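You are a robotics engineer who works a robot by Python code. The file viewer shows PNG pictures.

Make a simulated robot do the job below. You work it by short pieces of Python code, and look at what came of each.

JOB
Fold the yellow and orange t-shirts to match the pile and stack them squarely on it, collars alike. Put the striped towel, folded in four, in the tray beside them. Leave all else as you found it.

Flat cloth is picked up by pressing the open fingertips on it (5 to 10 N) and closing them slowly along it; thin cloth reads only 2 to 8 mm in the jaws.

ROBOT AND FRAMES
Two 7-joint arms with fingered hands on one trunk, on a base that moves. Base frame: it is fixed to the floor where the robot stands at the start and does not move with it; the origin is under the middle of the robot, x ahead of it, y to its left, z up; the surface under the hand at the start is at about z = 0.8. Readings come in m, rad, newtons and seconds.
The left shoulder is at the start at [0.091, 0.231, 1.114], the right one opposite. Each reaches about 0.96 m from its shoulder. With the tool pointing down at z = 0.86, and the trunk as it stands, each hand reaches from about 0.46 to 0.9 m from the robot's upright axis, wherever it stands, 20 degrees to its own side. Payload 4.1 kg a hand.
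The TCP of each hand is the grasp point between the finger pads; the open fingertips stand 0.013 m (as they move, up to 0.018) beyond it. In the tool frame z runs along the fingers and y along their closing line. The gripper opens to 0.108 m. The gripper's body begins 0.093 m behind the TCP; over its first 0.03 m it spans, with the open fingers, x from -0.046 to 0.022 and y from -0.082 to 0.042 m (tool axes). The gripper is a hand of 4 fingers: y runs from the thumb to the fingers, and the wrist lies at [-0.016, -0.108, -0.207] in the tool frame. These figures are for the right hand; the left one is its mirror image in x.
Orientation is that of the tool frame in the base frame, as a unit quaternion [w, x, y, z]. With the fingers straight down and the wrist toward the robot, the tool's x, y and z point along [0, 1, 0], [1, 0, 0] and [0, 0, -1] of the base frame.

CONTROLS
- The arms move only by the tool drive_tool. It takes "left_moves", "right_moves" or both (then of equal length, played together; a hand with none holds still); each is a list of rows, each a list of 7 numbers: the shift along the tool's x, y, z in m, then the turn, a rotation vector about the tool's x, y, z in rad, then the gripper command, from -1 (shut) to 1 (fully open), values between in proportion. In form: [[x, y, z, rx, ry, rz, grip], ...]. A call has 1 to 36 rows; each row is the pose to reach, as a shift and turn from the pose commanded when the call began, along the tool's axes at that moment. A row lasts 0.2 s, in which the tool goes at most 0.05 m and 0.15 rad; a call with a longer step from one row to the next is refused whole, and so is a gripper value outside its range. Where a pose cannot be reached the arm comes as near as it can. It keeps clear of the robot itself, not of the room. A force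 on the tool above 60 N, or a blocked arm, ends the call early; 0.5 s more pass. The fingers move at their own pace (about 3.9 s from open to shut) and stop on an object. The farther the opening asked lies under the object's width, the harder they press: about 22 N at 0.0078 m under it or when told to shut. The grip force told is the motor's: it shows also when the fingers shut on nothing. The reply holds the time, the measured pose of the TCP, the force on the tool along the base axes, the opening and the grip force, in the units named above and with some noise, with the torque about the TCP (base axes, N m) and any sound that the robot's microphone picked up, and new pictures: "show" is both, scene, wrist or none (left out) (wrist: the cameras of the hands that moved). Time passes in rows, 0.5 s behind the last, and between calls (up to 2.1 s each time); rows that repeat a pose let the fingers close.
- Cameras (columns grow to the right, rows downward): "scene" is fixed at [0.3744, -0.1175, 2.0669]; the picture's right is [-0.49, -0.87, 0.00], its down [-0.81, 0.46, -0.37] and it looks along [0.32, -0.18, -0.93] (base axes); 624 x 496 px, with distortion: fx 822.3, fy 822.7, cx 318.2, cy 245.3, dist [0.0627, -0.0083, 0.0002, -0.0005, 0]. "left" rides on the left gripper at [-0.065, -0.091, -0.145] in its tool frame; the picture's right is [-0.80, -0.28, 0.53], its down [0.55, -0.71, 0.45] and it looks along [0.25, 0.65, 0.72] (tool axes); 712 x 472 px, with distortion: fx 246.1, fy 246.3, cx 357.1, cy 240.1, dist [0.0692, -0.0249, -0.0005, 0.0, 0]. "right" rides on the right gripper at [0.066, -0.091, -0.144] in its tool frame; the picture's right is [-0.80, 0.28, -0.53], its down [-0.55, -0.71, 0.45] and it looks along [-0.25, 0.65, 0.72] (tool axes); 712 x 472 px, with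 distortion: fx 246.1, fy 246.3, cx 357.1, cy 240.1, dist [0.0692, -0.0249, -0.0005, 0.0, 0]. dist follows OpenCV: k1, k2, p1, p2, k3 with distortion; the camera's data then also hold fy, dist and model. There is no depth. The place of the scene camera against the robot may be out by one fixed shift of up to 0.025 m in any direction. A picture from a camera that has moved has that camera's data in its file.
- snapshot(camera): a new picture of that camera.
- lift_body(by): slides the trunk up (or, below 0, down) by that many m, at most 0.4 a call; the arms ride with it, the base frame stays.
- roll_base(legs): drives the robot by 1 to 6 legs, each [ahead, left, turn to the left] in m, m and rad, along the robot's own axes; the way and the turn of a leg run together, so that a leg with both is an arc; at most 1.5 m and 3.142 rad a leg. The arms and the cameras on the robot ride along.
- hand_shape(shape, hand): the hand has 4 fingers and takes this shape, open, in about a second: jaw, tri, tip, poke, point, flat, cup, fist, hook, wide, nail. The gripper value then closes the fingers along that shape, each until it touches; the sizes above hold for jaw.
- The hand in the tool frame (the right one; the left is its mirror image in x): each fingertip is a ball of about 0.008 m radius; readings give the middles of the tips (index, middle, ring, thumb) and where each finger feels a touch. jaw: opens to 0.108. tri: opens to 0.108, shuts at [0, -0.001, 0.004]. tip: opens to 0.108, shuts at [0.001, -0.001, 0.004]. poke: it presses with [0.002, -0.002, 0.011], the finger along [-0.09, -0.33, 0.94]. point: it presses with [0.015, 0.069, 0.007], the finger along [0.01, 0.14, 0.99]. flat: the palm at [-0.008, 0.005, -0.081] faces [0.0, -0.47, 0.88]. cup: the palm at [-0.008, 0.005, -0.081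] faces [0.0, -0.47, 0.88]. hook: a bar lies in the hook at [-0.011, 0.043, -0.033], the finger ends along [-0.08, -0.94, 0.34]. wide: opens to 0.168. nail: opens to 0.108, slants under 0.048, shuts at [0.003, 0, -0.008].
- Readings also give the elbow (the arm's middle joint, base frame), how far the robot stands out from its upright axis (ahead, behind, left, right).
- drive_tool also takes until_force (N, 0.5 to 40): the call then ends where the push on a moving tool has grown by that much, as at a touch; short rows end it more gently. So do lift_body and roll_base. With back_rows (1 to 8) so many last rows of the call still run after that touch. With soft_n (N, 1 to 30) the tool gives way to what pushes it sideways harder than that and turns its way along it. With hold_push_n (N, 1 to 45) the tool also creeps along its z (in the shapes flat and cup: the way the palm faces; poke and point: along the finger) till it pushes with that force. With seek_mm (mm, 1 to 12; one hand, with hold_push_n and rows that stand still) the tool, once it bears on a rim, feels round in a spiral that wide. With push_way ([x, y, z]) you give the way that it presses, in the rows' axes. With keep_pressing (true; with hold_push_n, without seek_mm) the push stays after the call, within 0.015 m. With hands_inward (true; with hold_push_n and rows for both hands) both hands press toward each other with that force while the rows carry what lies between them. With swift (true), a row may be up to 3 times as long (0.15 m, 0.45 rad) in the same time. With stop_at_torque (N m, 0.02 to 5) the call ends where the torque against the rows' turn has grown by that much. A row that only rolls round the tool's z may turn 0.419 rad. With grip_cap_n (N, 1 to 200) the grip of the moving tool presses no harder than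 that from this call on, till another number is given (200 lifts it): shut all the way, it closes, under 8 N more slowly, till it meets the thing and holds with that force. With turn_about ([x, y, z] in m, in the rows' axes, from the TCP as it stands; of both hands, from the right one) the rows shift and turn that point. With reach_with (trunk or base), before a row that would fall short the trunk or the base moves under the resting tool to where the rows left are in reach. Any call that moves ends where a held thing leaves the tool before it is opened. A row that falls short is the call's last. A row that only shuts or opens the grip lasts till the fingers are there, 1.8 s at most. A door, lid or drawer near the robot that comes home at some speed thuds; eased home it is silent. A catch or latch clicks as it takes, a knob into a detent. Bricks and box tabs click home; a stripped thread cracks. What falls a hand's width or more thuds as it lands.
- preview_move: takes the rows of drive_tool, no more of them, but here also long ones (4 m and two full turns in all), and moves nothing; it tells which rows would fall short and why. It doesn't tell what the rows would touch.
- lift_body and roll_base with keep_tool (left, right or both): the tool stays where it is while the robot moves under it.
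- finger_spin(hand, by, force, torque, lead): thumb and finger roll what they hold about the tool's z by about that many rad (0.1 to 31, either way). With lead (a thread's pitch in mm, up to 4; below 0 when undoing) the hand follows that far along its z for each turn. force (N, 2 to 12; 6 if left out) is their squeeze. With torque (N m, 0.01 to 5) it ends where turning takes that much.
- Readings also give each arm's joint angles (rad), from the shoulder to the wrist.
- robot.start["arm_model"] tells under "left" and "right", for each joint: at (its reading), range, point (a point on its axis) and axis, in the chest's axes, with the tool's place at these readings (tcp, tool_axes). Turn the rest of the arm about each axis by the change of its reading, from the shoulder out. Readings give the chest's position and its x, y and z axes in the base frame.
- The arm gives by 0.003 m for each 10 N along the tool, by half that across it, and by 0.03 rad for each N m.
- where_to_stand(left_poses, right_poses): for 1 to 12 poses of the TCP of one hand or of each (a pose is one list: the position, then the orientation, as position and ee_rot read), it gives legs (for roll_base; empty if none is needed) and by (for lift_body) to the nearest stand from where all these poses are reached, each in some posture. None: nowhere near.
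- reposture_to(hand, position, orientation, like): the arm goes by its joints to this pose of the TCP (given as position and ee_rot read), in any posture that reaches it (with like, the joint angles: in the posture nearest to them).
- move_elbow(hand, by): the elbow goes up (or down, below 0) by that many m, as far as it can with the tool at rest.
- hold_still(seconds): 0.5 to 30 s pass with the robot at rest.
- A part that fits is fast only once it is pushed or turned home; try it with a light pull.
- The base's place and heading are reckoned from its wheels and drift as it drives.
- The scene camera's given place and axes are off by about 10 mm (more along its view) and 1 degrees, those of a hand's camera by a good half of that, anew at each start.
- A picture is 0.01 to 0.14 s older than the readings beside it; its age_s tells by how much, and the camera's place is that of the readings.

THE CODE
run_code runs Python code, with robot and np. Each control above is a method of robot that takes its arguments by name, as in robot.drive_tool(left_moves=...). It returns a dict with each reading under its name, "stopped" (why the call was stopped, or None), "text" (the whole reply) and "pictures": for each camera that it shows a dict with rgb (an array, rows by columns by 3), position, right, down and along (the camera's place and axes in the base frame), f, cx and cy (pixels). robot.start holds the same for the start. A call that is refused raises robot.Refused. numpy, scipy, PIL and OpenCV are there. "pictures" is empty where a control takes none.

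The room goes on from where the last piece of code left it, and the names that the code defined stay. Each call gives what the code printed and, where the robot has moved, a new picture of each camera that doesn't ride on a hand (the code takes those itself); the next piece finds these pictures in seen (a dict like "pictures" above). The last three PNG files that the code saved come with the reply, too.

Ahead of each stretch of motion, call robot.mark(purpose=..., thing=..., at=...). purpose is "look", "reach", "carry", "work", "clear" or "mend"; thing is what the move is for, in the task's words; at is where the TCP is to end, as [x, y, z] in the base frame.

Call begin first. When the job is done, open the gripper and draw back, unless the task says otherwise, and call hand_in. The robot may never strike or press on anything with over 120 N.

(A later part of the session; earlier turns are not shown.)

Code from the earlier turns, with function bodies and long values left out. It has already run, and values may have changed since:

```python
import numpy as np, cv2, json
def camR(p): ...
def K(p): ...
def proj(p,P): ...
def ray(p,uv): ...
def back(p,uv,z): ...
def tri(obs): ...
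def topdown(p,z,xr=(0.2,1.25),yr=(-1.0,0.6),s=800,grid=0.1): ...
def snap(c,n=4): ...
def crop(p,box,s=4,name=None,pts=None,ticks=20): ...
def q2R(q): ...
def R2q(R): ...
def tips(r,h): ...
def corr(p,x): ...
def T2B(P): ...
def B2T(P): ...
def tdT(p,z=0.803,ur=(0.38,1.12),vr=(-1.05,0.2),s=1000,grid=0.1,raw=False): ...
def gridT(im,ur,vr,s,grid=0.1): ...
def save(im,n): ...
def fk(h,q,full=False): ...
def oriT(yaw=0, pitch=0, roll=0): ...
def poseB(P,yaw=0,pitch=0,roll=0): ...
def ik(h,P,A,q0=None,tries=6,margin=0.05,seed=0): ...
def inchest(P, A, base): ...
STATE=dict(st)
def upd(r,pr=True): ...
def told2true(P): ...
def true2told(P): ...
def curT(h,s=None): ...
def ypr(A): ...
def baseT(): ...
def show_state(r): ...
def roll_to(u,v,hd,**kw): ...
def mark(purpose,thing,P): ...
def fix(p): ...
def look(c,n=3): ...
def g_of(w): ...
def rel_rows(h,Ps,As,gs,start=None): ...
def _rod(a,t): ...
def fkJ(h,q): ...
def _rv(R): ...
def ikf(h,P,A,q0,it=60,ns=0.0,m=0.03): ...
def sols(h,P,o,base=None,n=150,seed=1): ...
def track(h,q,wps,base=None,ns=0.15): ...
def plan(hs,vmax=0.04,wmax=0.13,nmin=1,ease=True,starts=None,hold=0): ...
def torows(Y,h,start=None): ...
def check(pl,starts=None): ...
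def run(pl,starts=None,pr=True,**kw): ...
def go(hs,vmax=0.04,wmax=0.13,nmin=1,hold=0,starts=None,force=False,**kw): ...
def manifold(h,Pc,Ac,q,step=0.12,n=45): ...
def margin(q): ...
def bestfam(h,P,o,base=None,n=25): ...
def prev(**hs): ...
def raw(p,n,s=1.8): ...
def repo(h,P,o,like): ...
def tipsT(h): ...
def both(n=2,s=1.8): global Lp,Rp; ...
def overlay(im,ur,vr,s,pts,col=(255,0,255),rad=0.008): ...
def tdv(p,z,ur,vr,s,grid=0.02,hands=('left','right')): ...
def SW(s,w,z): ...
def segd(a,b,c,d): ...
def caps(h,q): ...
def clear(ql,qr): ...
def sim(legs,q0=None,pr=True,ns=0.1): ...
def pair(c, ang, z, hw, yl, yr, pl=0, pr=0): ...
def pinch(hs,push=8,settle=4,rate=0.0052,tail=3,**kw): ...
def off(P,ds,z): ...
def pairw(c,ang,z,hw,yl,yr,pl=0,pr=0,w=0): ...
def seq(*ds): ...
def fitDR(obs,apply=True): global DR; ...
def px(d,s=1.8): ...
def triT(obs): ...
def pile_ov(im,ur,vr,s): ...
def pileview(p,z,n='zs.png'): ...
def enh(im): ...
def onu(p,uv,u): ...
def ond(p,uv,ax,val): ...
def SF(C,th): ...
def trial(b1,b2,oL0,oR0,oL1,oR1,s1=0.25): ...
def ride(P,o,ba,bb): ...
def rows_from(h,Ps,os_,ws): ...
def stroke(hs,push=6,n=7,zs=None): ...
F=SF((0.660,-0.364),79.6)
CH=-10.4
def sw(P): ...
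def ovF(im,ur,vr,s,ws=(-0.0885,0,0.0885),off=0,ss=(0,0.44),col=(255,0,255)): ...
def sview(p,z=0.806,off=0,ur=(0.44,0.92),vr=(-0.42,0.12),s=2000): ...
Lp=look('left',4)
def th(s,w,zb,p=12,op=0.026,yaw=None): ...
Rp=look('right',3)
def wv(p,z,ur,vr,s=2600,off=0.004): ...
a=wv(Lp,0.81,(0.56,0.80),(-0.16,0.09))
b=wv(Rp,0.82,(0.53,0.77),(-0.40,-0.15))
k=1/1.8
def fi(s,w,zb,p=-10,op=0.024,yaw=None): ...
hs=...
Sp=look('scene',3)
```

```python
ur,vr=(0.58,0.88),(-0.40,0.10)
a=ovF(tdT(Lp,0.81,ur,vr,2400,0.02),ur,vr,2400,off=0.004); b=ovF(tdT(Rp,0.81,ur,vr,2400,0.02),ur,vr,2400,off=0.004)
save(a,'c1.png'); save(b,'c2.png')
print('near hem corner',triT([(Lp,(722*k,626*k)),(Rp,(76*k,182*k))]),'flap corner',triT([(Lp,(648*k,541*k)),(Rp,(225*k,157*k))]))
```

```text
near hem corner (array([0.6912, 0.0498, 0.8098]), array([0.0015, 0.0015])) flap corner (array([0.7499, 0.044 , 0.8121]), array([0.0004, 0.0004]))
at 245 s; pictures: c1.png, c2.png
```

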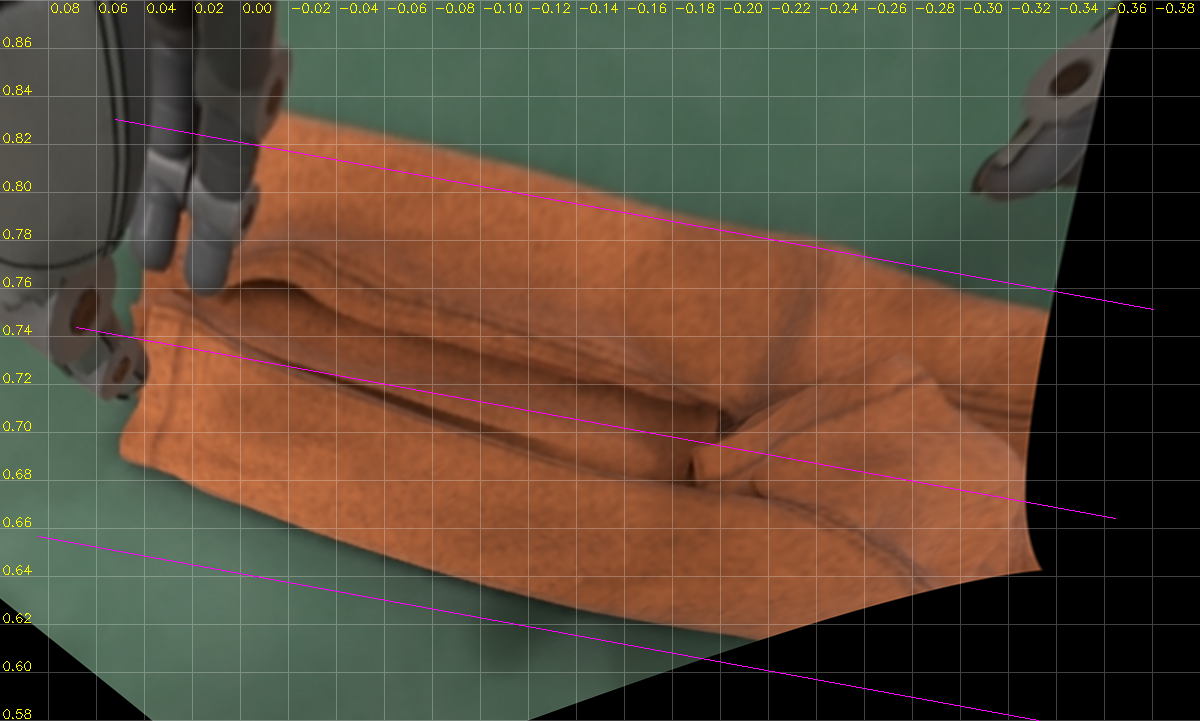

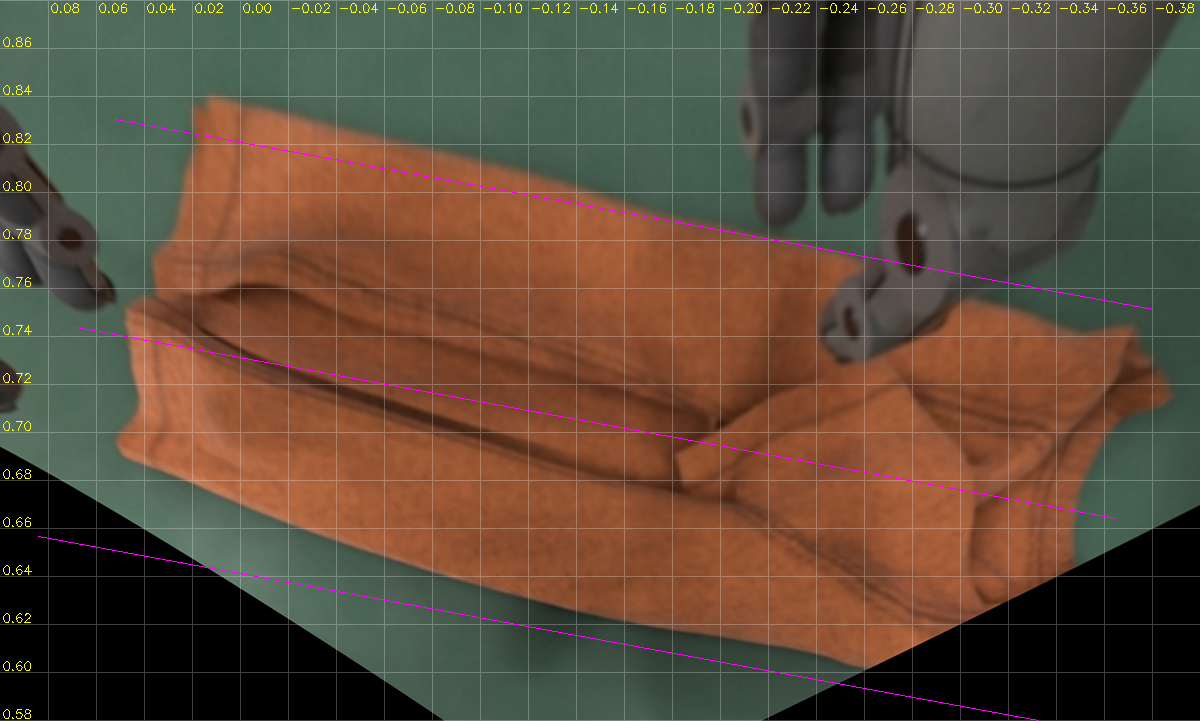

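```python
hs={'left':[((0.775,0.025,0.885),(-68,0,0),0.03),((0.798,-0.003,0.865),(-97,1,0),0.034),((0.799,-0.010,0.840),(-102,2,0),0.034)],
    'right':[((0.69,-0.13,0.90),(48,-2,0),0.03),((0.698,-0.02,0.872),(73,0,0),0.034),((0.707,0.009,0.840),(78,0,0),0.034)]}
pl=plan(hs,0.035,0.135)
q=sim([(baseT(),{h:(pl[h][k_,:3],pl[h][k_,3:6]) for h in pl}) for k_ in (3,7,-1)])
print(check(pl))
arc=[(0.35,0.85,0.3,0),(0.30,0.92,1,0.1),(0.22,0.955,1,0.4),(0.14,0.93,1,0.7),(0.085,0.885,1,0.95),(0.065,0.85,1,1)]
q=sim([(baseT(),{'left':(F(s,0.06,z),(-100,-20*p,0)),'right':(F(s,-0.052,z),(80,20*p,0))}) for s,z,k_,p in arc],q0=q)
```

```text
l err 0.000 m 0.56 [ 0.6  1.  -0.7  2.   1.1 -1.1  0.2] ez 1.05 | r err 0.000 m 0.63 [ 1.4  0.6 -1.5  1.9  0.9 -0.9  1.1] ez 1.18 | clr 0.128
 l err 0.000 m 0.87 [ 0.8  1.  -0.7  1.6  1.6 -1.1 -0.6] ez 1.08 | r err 0.000 m 0.76 [ 1.4  0.5 -1.6  1.7  1.1 -0.7  0.6] ez 1.18 | clr 0.048
 l err 0.000 m 0.66 [ 0.9  0.8 -0.8  1.3  1.8 -1.3 -1.2] ez 1.07 | r err 0.000 m 0.56 [ 1.4  0.2 -1.5  1.3  1.6 -0.7 -0.2] ez 1.14 | clr 0.022
preview 13 rows: ['every row is in reach']
True
 l err 0.000 m 0.72 [ 0.9  0.8 -0.8  1.4  1.7 -1.3 -1. ] ez 1.07 | r err 0.000 m 0.67 [ 1.4  0.3 -1.5  1.5  1.5 -0.7 -0.1] ez 1.15 | clr 0.040
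 l err 0.000 m 0.68 [ 1.   0.8 -0.8  1.5  1.7 -1.3 -0.8] ez 1.10 | r err 0.000 m 0.80 [ 1.4  0.5 -1.4  1.7  1.5 -0.7 -0. ] ez 1.18 | clr 0.040
 l err 0.000 m 0.66 [ 1.2  0.7 -0.9  1.5  1.6 -1.3 -0.6] ez 1.13 | r err 0.000 m 0.61 [ 1.4  0.7 -1.3  1.9  1.6 -0.7 -0.1] ez 1.18 | clr 0.040
 l err 0.000 m 0.68 [ 1.3  0.5 -1.1  1.4  1.5 -1.3 -0.5] ez 1.14 | r err 0.000 m 0.54 [ 1.2  0.9 -1.2  2.   1.7 -0.7 -0.4] ez 1.15 | clr 0.040
 l err 0.000 m 0.71 [ 1.3  0.3 -1.2  1.3  1.5 -1.3 -0.5] ez 1.13 | r err 0.000 m 0.58 [ 1.   1.  -1.1  1.9  1.9 -0.7 -0.7] ez 1.11 | clr 0.040
 l err 0.000 m 0.64 [ 1.3  0.2 -1.2  1.1  1.4 -1.3 -0.5] ez 1.12 | r err 0.000 m 0.63 [ 0.9  0.9 -1.1  1.9  1.9 -0.7 -0.9] ez 1.08 | clr 0.040
at 245 s; pictures: scene
```

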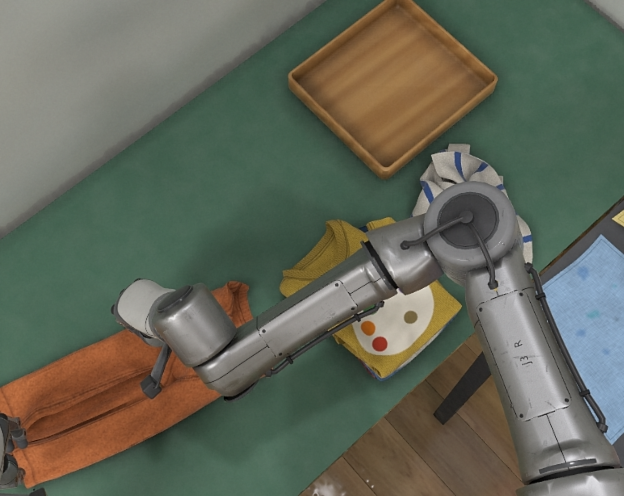

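```python
mark('reach','orange t-shirt',(0.707,0.009,0.815))
r=run(pl); both(3)
a=tdv(Lp,0.809,(0.66,0.86),(-0.10,0.10),3000); b=tdv(Rp,0.809,(0.66,0.86),(-0.10,0.10),3000)
save(np.hstack([a[:600,:600],b[:600,:600]]),'z2.png')
```

```text
t 248.8 stopped: None | base [ 0.082 -0.13  -9.358  1.201]
 left  P [ 0.7994 -0.0096  0.8407] ypr [-102.     2.3   -0.1] F [-1.4  0.9 -0.1] w 0.033 gf 0.0 q [ 0.88  0.77 -0.69  1.32  1.7  -1.37 -1.12] elb [0.52 0.25 1.06]
 right P [0.7074 0.0089 0.8397] ypr [77.8  0.2  0.2] F [-0.3 -0.5  0.6] w 0.034 gf 0.1 q [ 1.48  0.18 -1.59  1.34  1.6  -0.59 -0.13] elb [ 0.51 -0.37  1.16]
  > left joints allow a turn about the tool's z of: [1.92, -1.396]
  > right joints allow a turn about the tool's z of: [0.0, -0.698]
at 249 s; pictures: scene, zl.png, zr.png, z2.png
```

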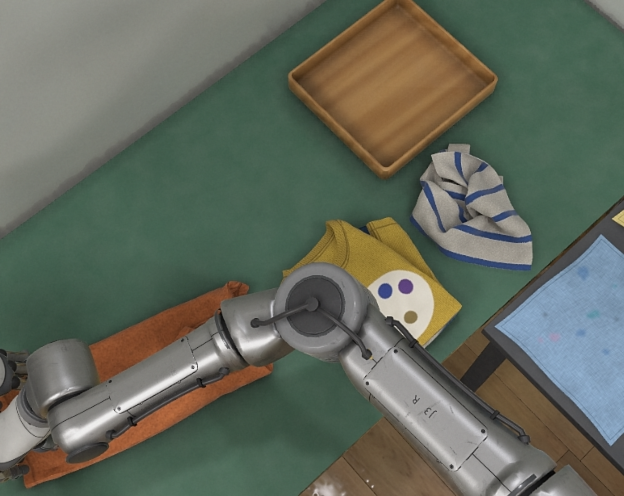

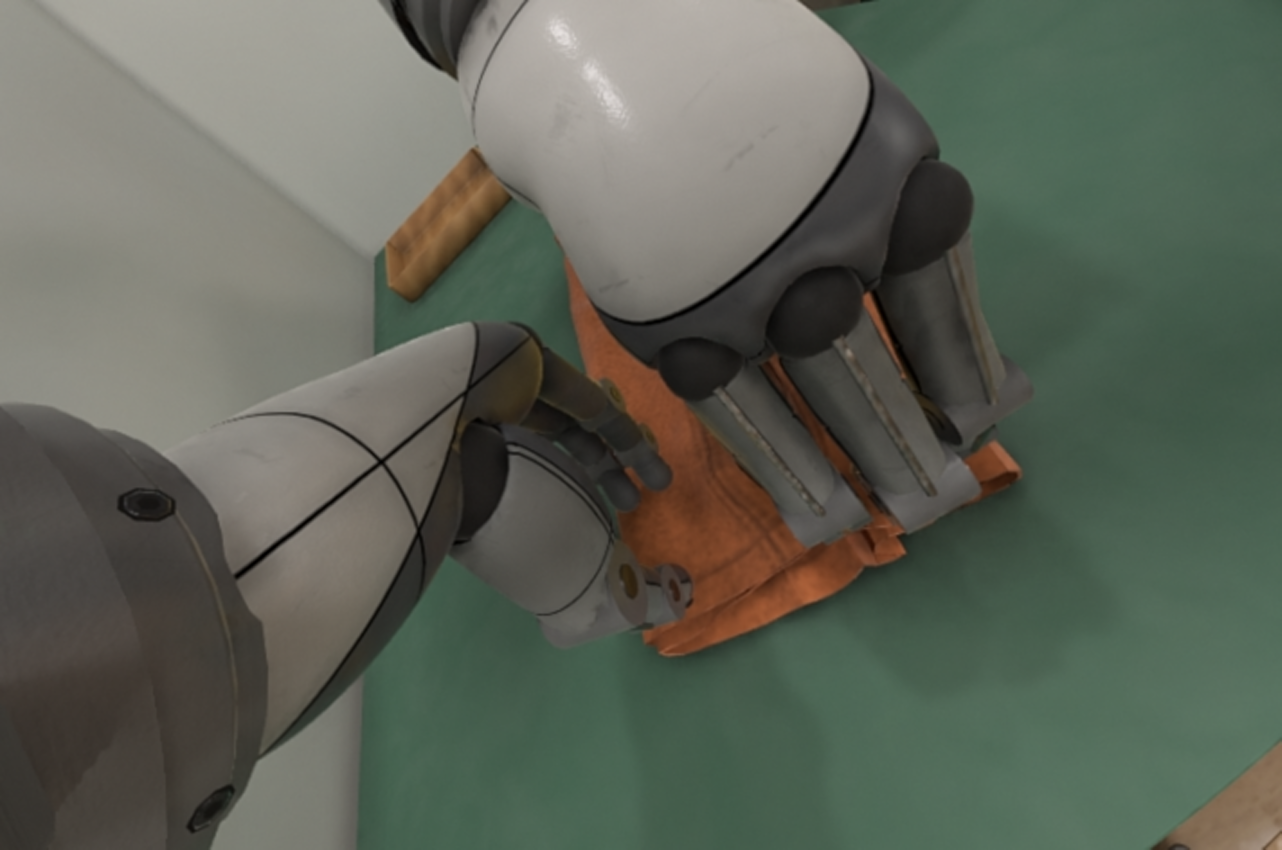

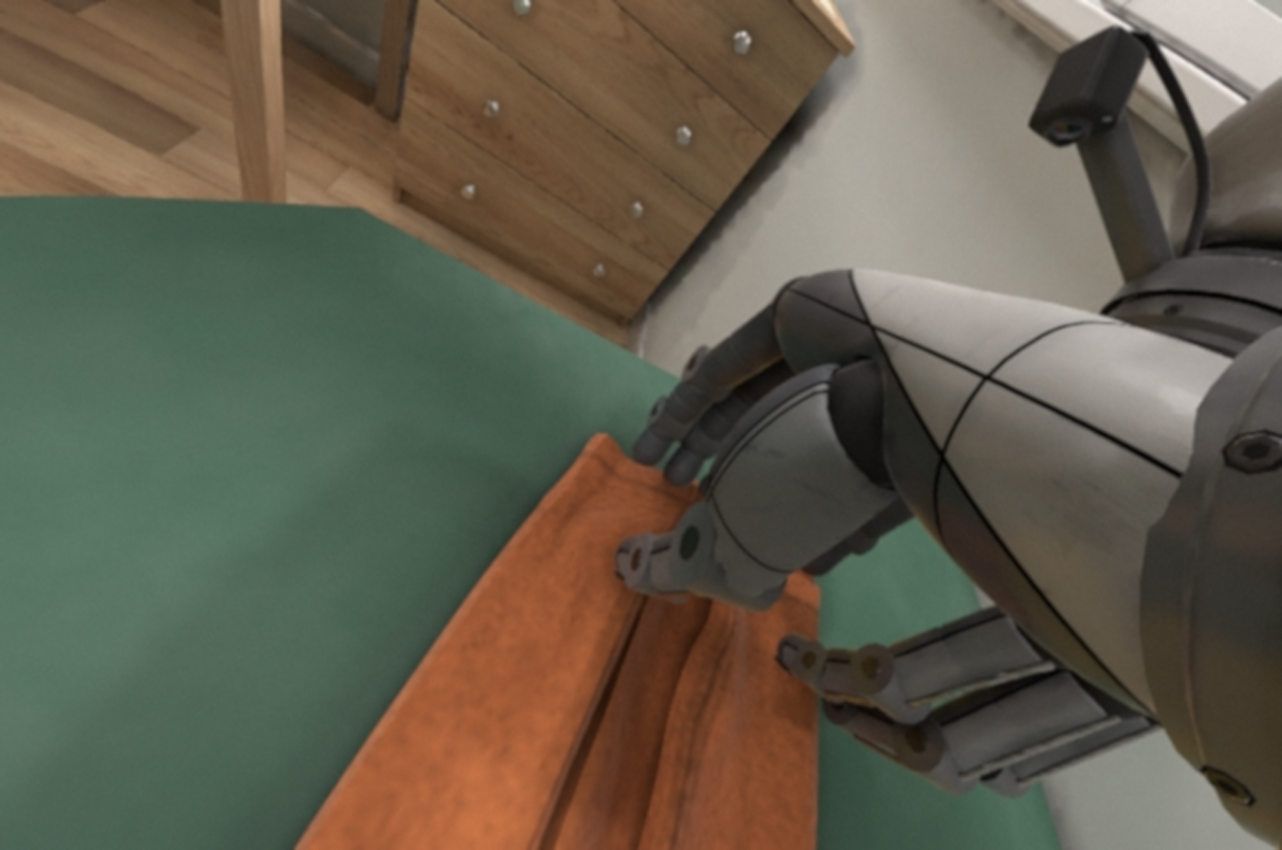

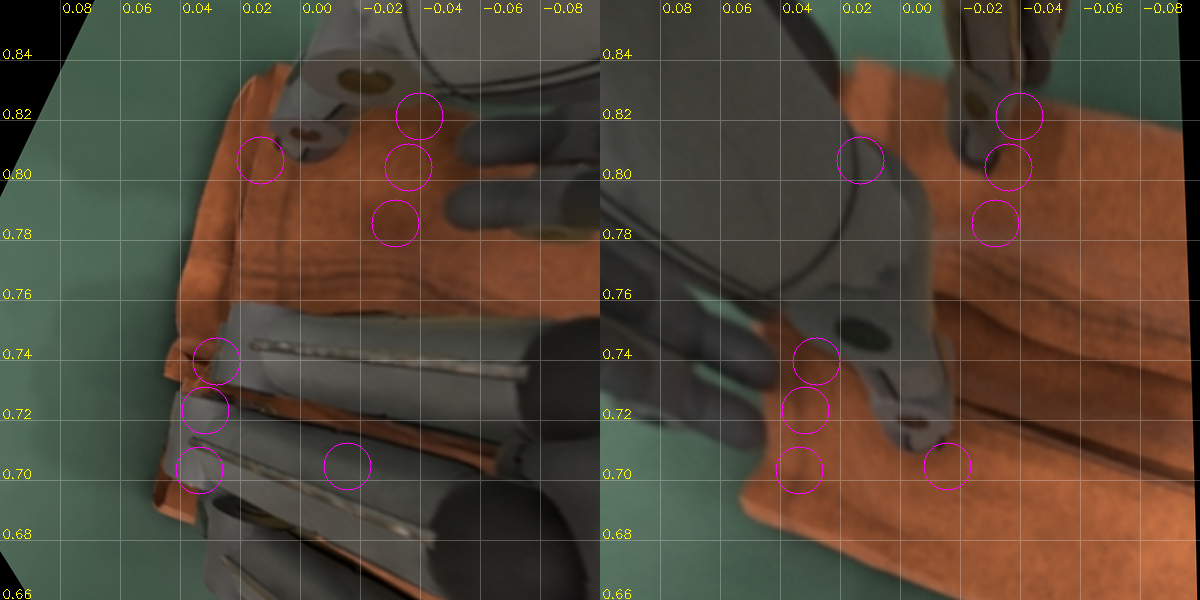

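```python
mark('work','orange t-shirt',(0.704,-0.005,0.815))
r=pinch({'left':(np.array([-0.001,-0.004,-0.0245]),1),'right':(np.array([0,0,-0.0235]),-1)},settle=4,push=9)
both(2); print(STATE['left_fingertips'],STATE['right_fingertips'],sw(curT('left')[0]),sw(curT('right')[0]))
```

```text
t 252.9 stopped: None | base [ 0.082 -0.13  -9.358  1.201]
 left  P [ 0.7953 -0.0286  0.8153] ypr [-102.1    2.3   -0. ] F [0.2 2.9 9.6] w 0.0086 gf 22.0 q [ 0.87  0.71 -0.7   1.29  1.66 -1.34 -1.13] elb [0.52 0.24 1.04]
 right P [ 0.7042 -0.0048  0.8146] ypr [77.8  0.6 -0. ] F [-1.7  1.1  9.8] w 0.0102 gf 22.4 q [ 1.42  0.19 -1.6   1.33  1.56 -0.57 -0.15] elb [ 0.51 -0.38  1.14]
  > left_mean force: [0.23, 3.15, 9.67]
  > right_mean force: [-1.79, 1.13, 9.34]
  > left joints allow a turn about the tool's z of: [1.222, -1.396]
  > right joints allow a turn about the tool's z of: [0.0, -0.698]
[[-0.0073, 0.0108, 0.0039], [0.0111, 0.0116, 0.0027], [0.0272, 0.0075, -0.0003], [-0.0017, -0.0047, -0.0002]] [[0.0079, 0.0136, 0.0047], [-0.0104, 0.0135, 0.003], [-0.0276, 0.0091, 0.0003], [0.0022, -0.0029, -0.0002]] [0.3543 0.0725] [ 0.3613 -0.0214]
at 253 s; pictures: scene, zl.png, zr.png
```

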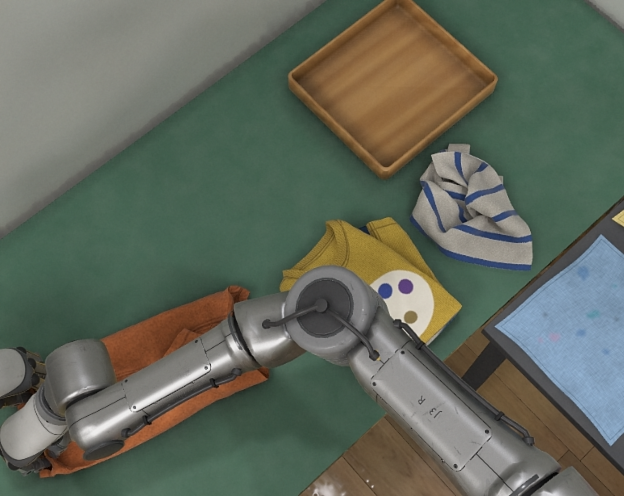

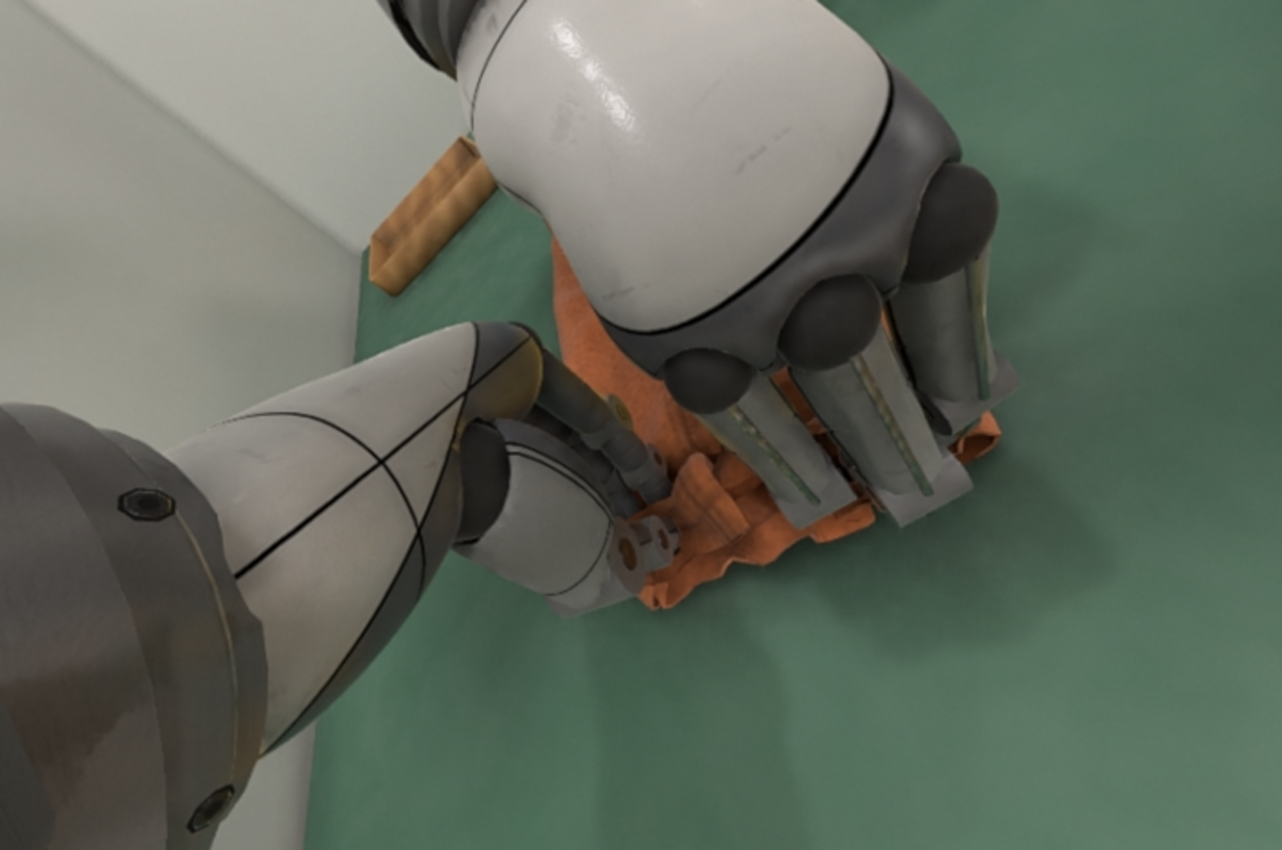

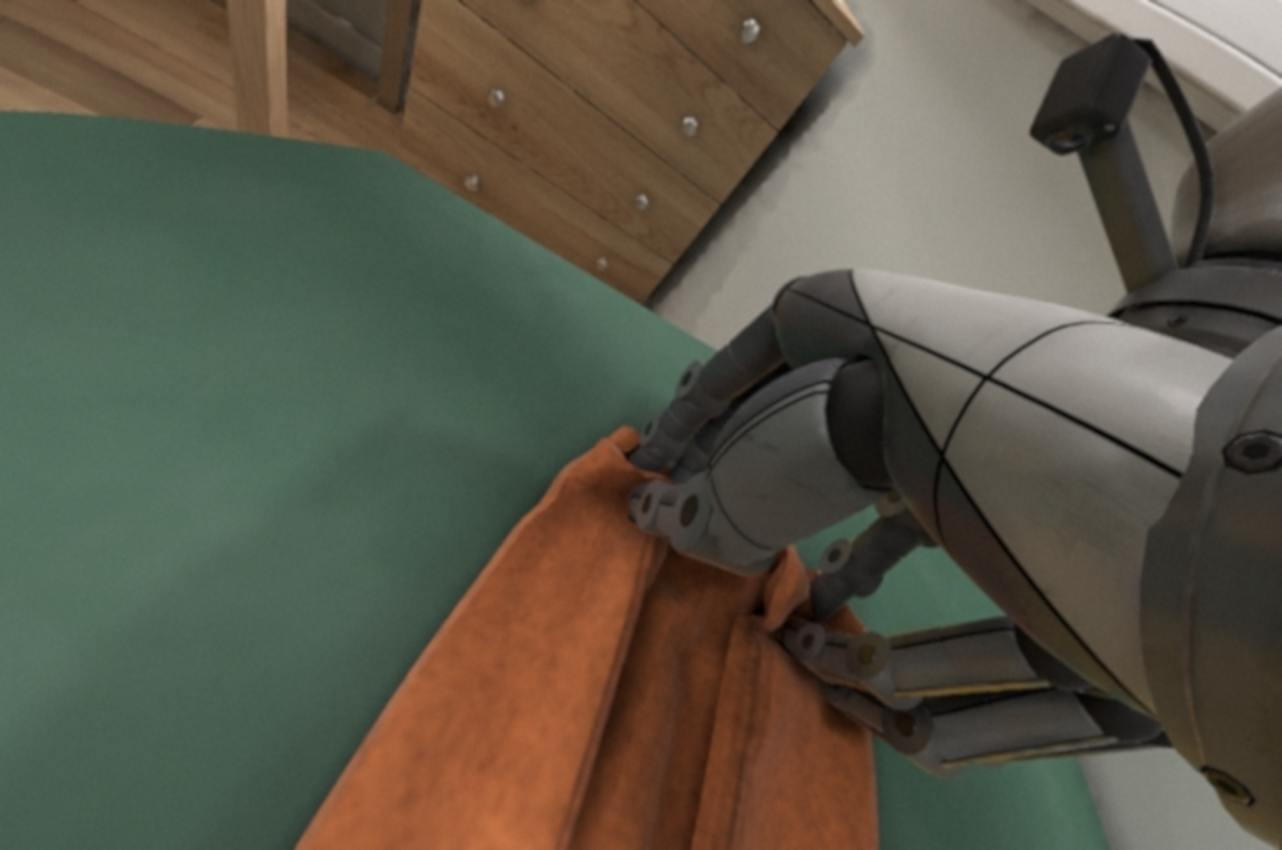

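```python
arc=[(0.344,0.846,0.25,0),(0.300,0.915,0.8,0.1),(0.222,0.950,1,0.4),(0.148,0.925,1,0.7),(0.102,0.882,1,0.95),(0.086,0.852,1,1)]
mark('work','orange t-shirt',F(0.086,-0.058,0.852))
hs={'left':[(F(s-0.003,0.0725+(0.052-0.0725)*k_,z),(-102+1.6*k_,2-22*p,0),0) for s,z,k_,p in arc],
    'right':[(F(s+0.003,-0.0214+(-0.058+0.0214)*k_,z),(78+1.6*k_,20*p,0),0) for s,z,k_,p in arc]}
r=go(hs,vmax=0.028)
both(2); Sp=look('scene',3); save(sview(Sp,0.815,off=0.004),'c1.png')
```

```text
preview 16 rows: ['every row is in reach']
t 257.4 stopped: None | base [ 0.082 -0.13  -9.358  1.199]
 left  P [ 0.7258 -0.2922  0.846 ] ypr [-100.3  -20.     0.1] F [0.1 0.2 0.5] w 0.0 gf 21.7 q [ 1.19  0.28 -1.07  1.29  1.28 -1.37 -0.45] elb [0.56 0.04 1.08]
 right P [ 0.6202 -0.2678  0.8499] ypr [79.6 19.5  0.3] F [-0.6 -1.6  0.6] w 0.0026 gf 21.9 q [ 1.07  0.96 -1.32  1.93  1.94 -0.49 -0.8 ] elb [ 0.37 -0.66  1.13]
  > left joints allow a turn about the tool's z of: [0.524, -1.222]
  > right joints allow a turn about the tool's z of: [0.175, -1.047]
at 258 s; pictures: scene, zl.png, zr.png, c1.png
```

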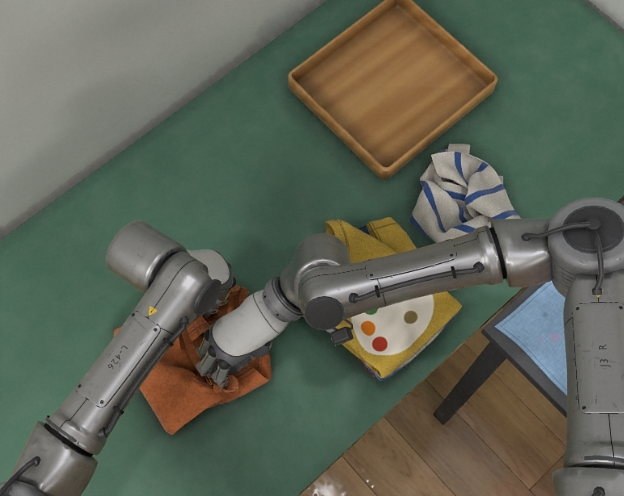

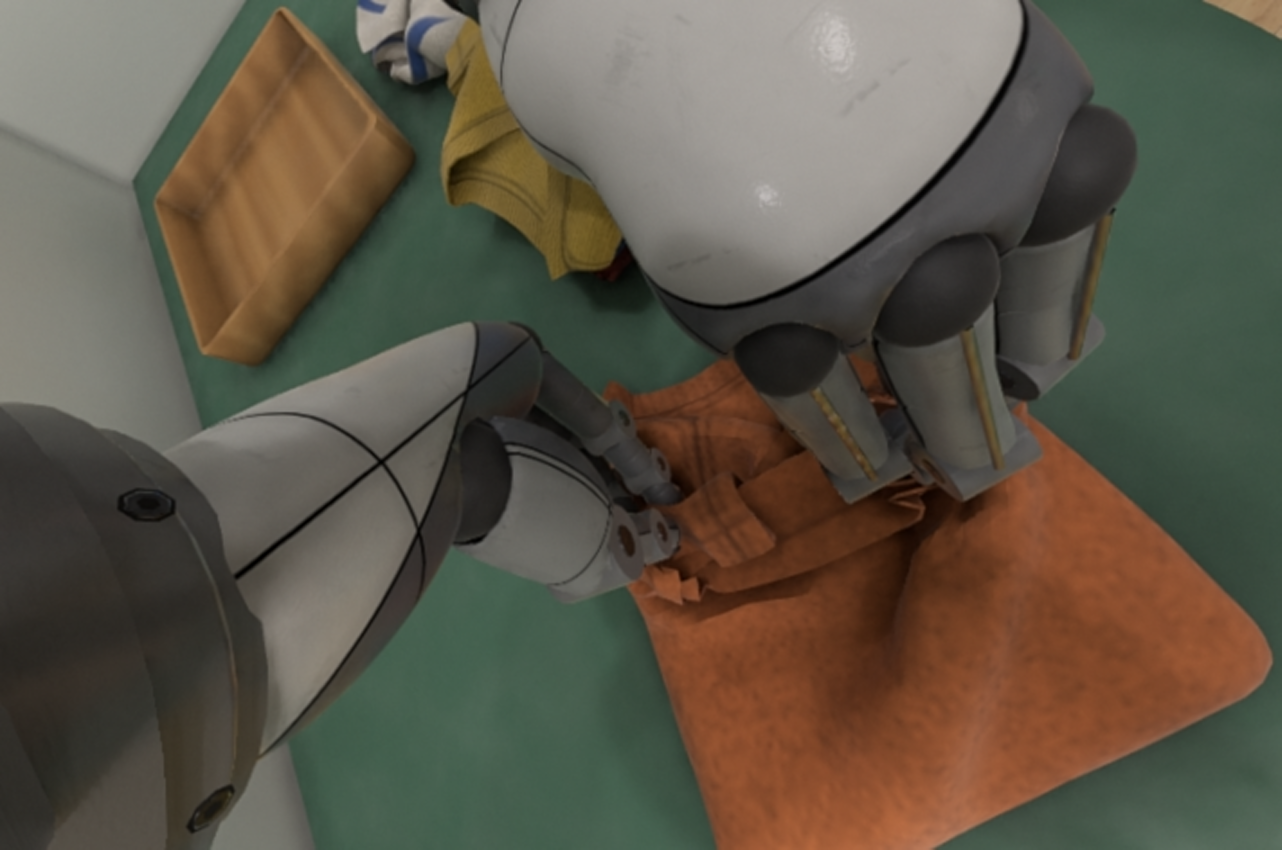

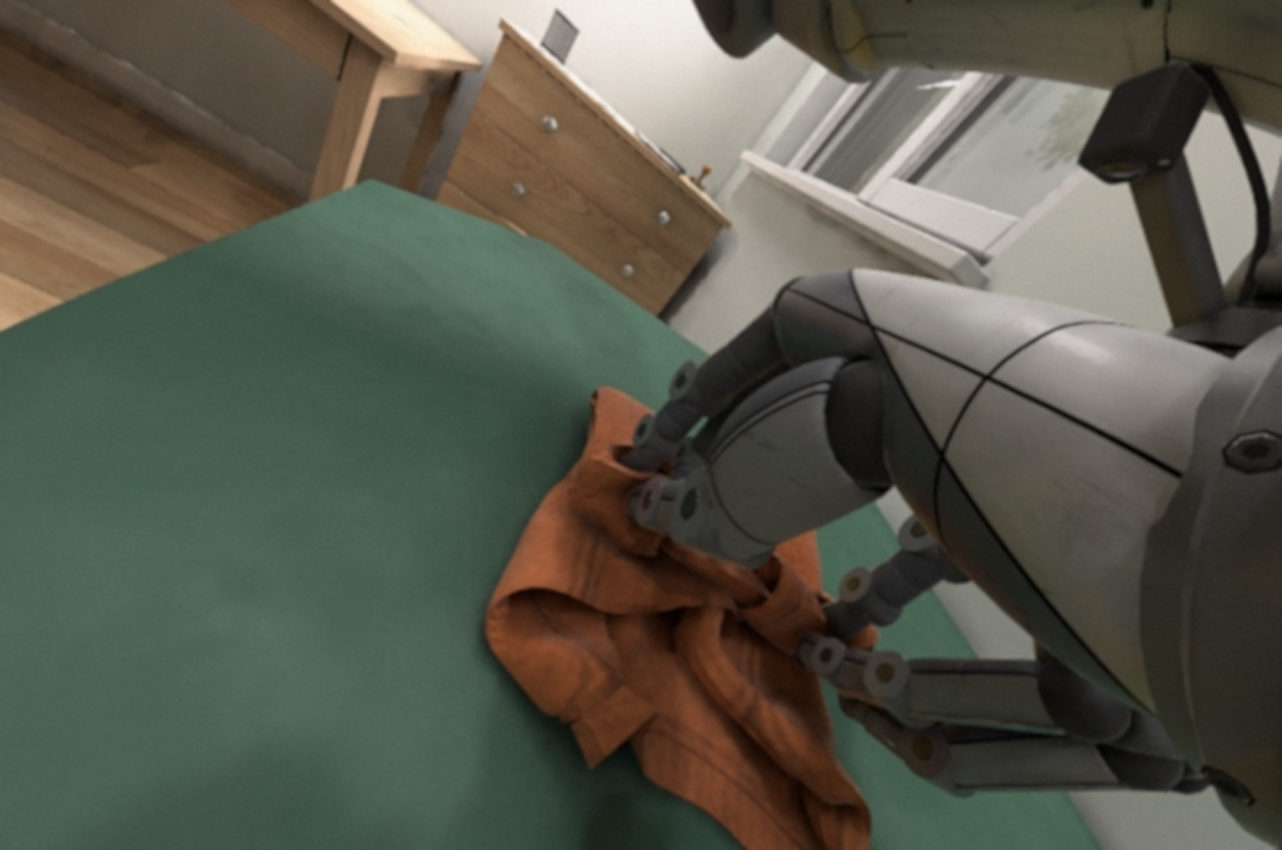

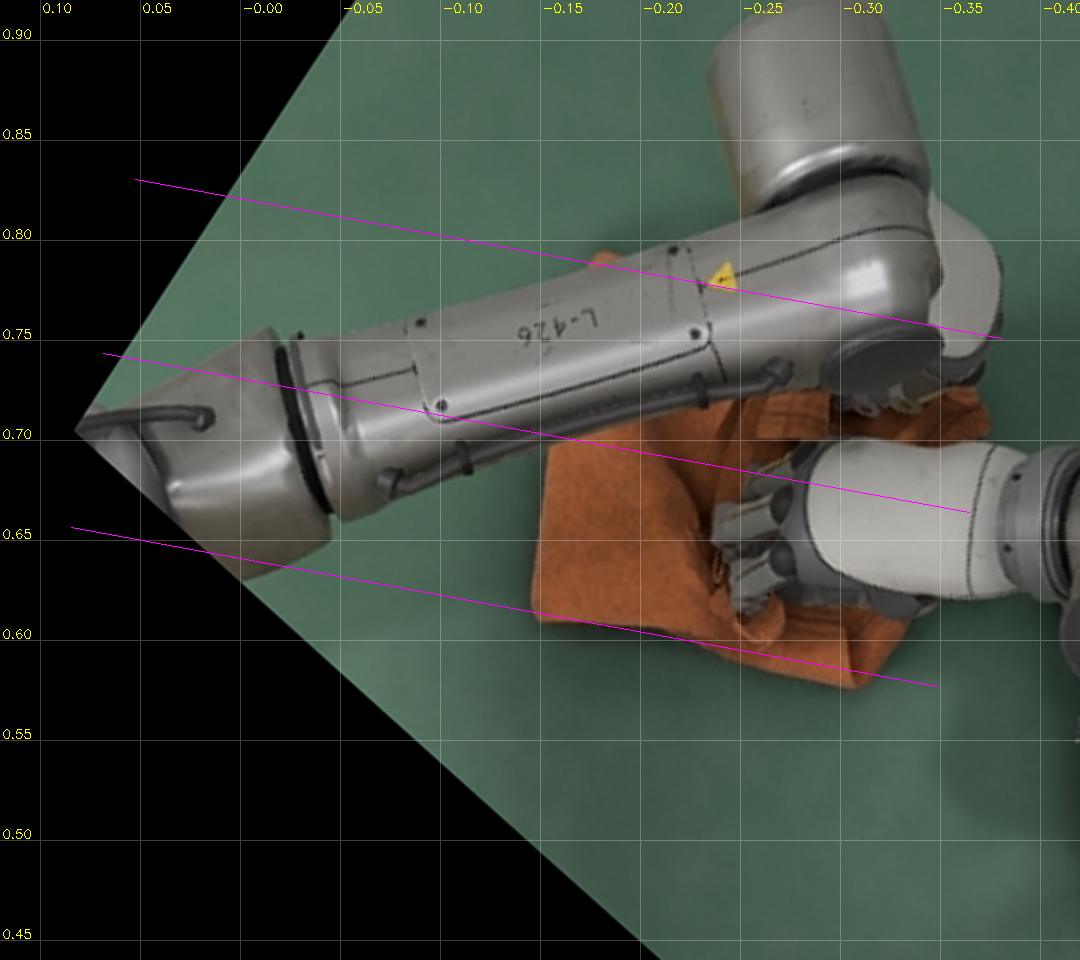

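```python
mark('clear','orange t-shirt',F(0.12,-0.058,0.895))
P=[(0.084,0.851,8,0.018),(0.080,0.860,0,0.032),(0.09,0.89,0,0.034),(0.128,0.897,0,0.034)]
hs={'left':[(F(s-0.003,0.052,z),(-100.4,-p,0),w) for s,z,p,w in P],
    'right':[(F(s+0.003,-0.058,z),(79.6,p,0),w) for s,z,p,w in P]}
r=go(hs,vmax=0.025)
both(3); Sp=look('scene',3); save(sview(Sp,0.825,off=0.004,ur=(0.54,0.84),vr=(-0.42,-0.08),s=3000),'c1.png')
```

```text
preview 9 rows: ['every row is in reach']
t 259.9 stopped: None | base [ 0.082 -0.13  -9.358  1.199]
 left  P [ 0.7338 -0.2503  0.8969] ypr [-100.6   -0.1   -0.2] F [-0.6  0.8 -1.1] w 0.0304 gf 0.1 q [ 1.05  0.48 -0.84  1.52  1.45 -1.26 -0.56] elb [0.56 0.13 1.06]
 right P [ 0.6259 -0.2245  0.897 ] ypr [79.8  0.3 -0.2] F [ 0.1 -0.2 -0.1] w 0.0327 gf 0.1 q [ 1.43  0.85 -1.59  2.01  1.54 -0.6  -0.15] elb [ 0.44 -0.6   1.22]
  > left joints allow a turn about the tool's z of: [1.222, -1.222]
  > right joints allow a turn about the tool's z of: [2.443, -1.222]
at 260 s; pictures: scene, zl.png, zr.png, c1.png
```

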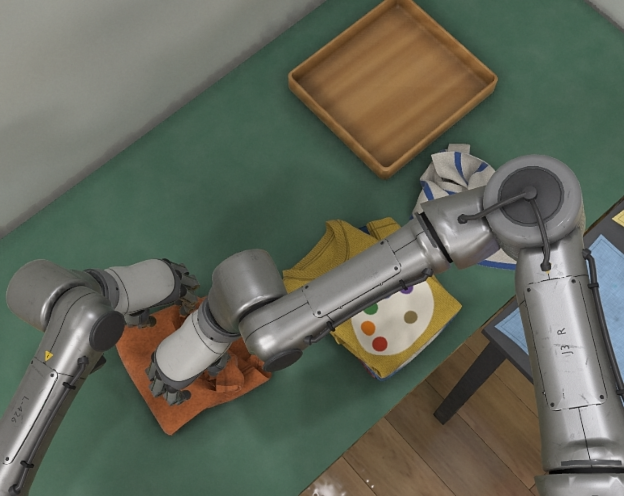

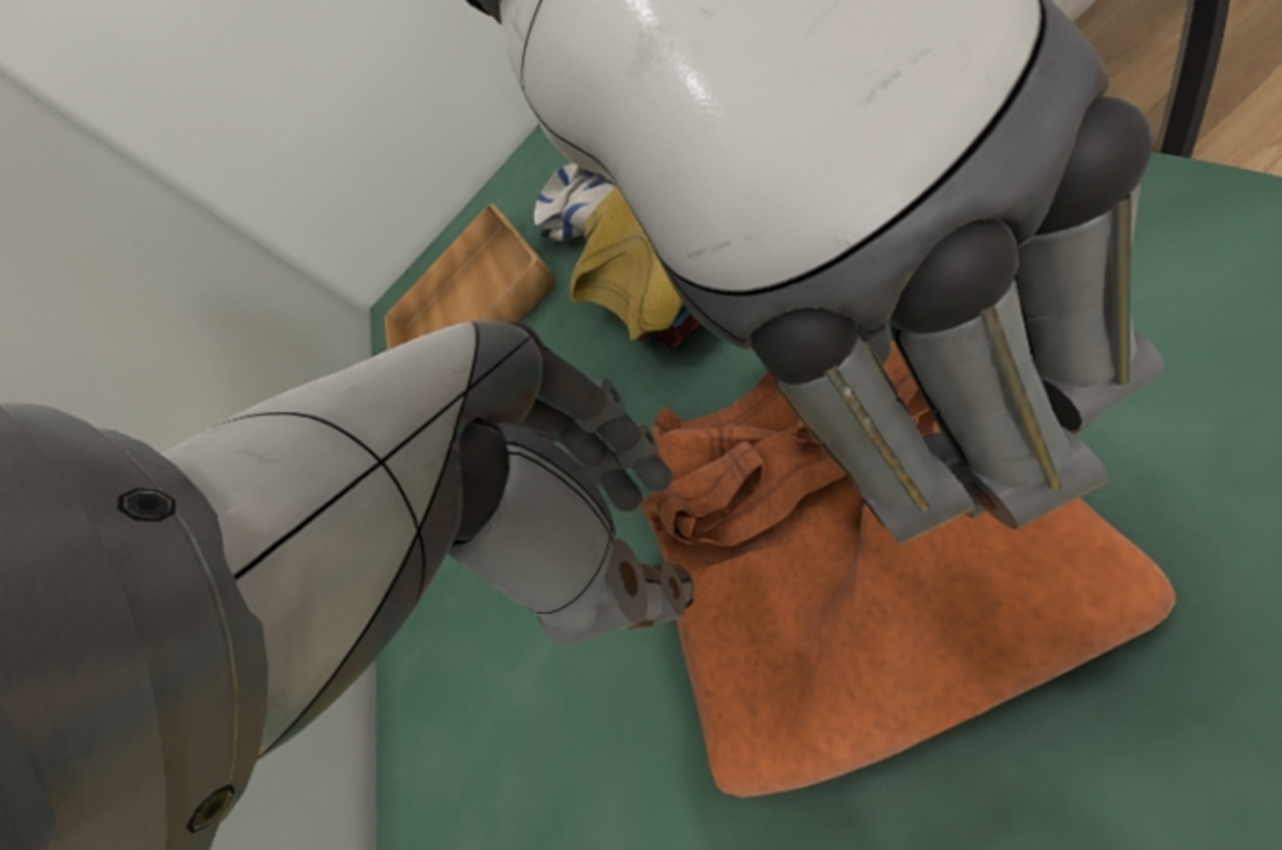

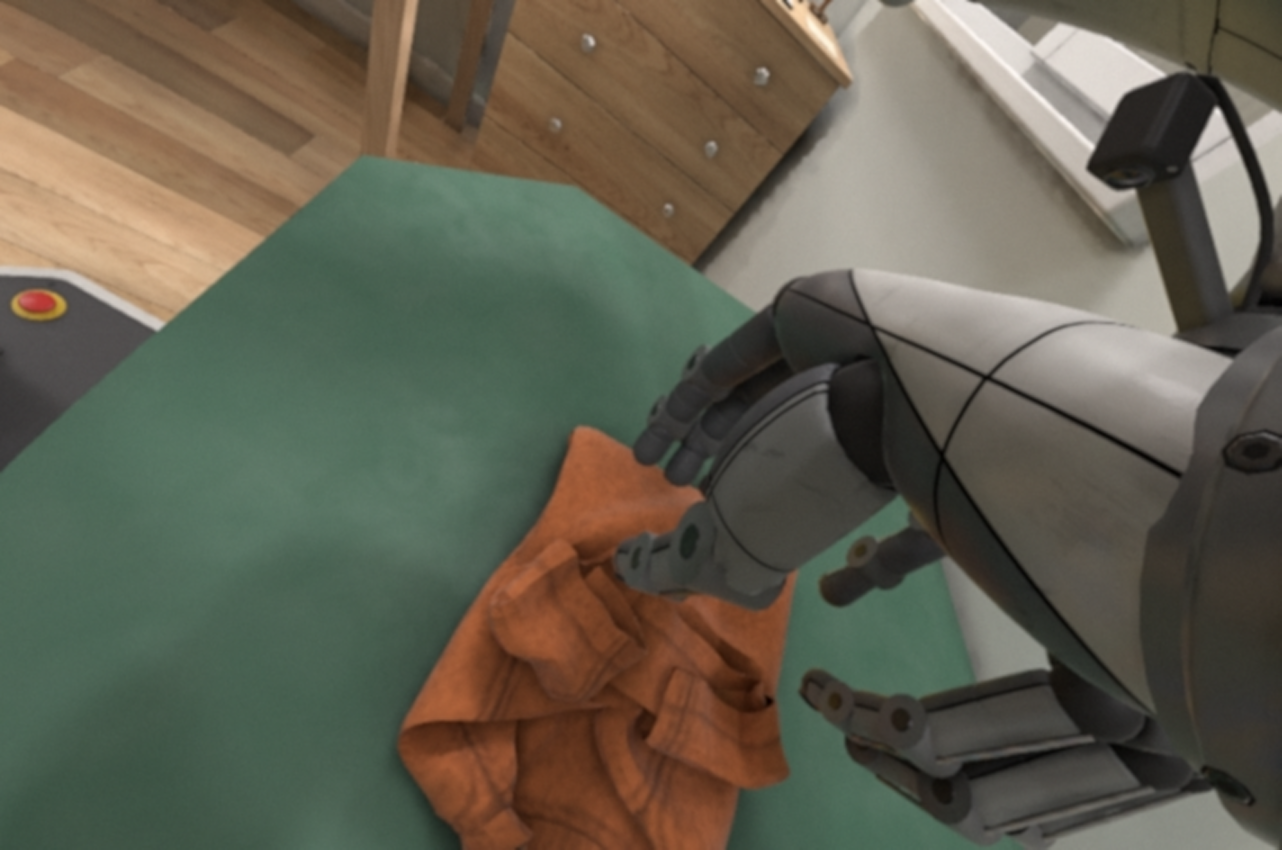

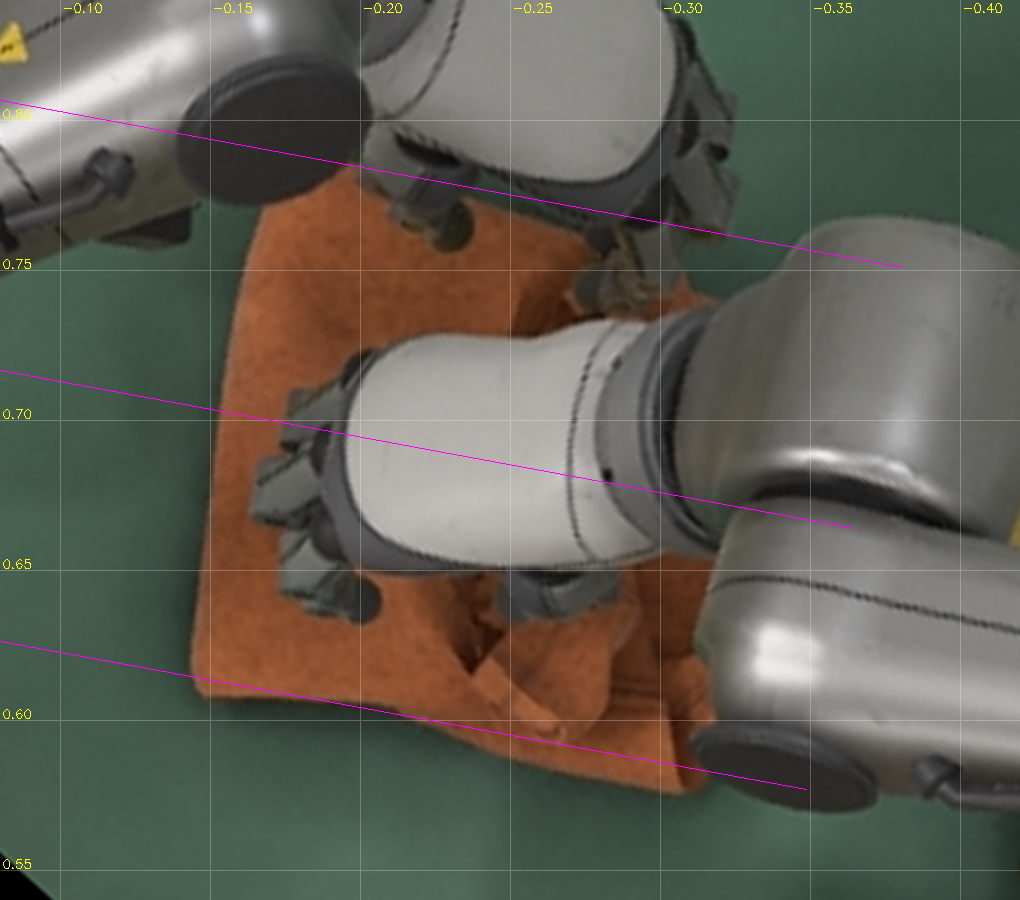

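```python
crop(Lp,(340,200,540,340),5,'c1.png'); crop(Rp,(250,280,450,450),5,'c2.png')
print('far flap corner',triT([(Lp,(748*k,443*k)),(Rp,(678*k,668*k))]),triT([(Lp,(748*k,443*k)),(Rp,(647*k,745*k))]),triT([(Lp,(762*k,462*k)),(Rp,(678*k,668*k))]))
print('far loop',triT([(Lp,(688*k,525*k)),(Rp,(770*k,700*k))]))
print('near fold corner',triT([(Lp,(1172*k,600*k)),(Rp,(578*k,428*k))]))
```

```text
far flap corner (array([ 0.677 , -0.2753,  0.8566]), array([0.0044, 0.0044])) (array([ 0.6794, -0.2998,  0.8264]), array([0.0006, 0.0006])) (array([ 0.6808, -0.2712,  0.8462]), array([0.0008, 0.0008]))
far loop (array([ 0.7328, -0.2725,  0.8488]), array([0.002, 0.002]))
near fold corner (array([ 0.6127, -0.1479,  0.8146]), array([0.0014, 0.0014]))
at 260 s; pictures: c1.png, c2.png
```

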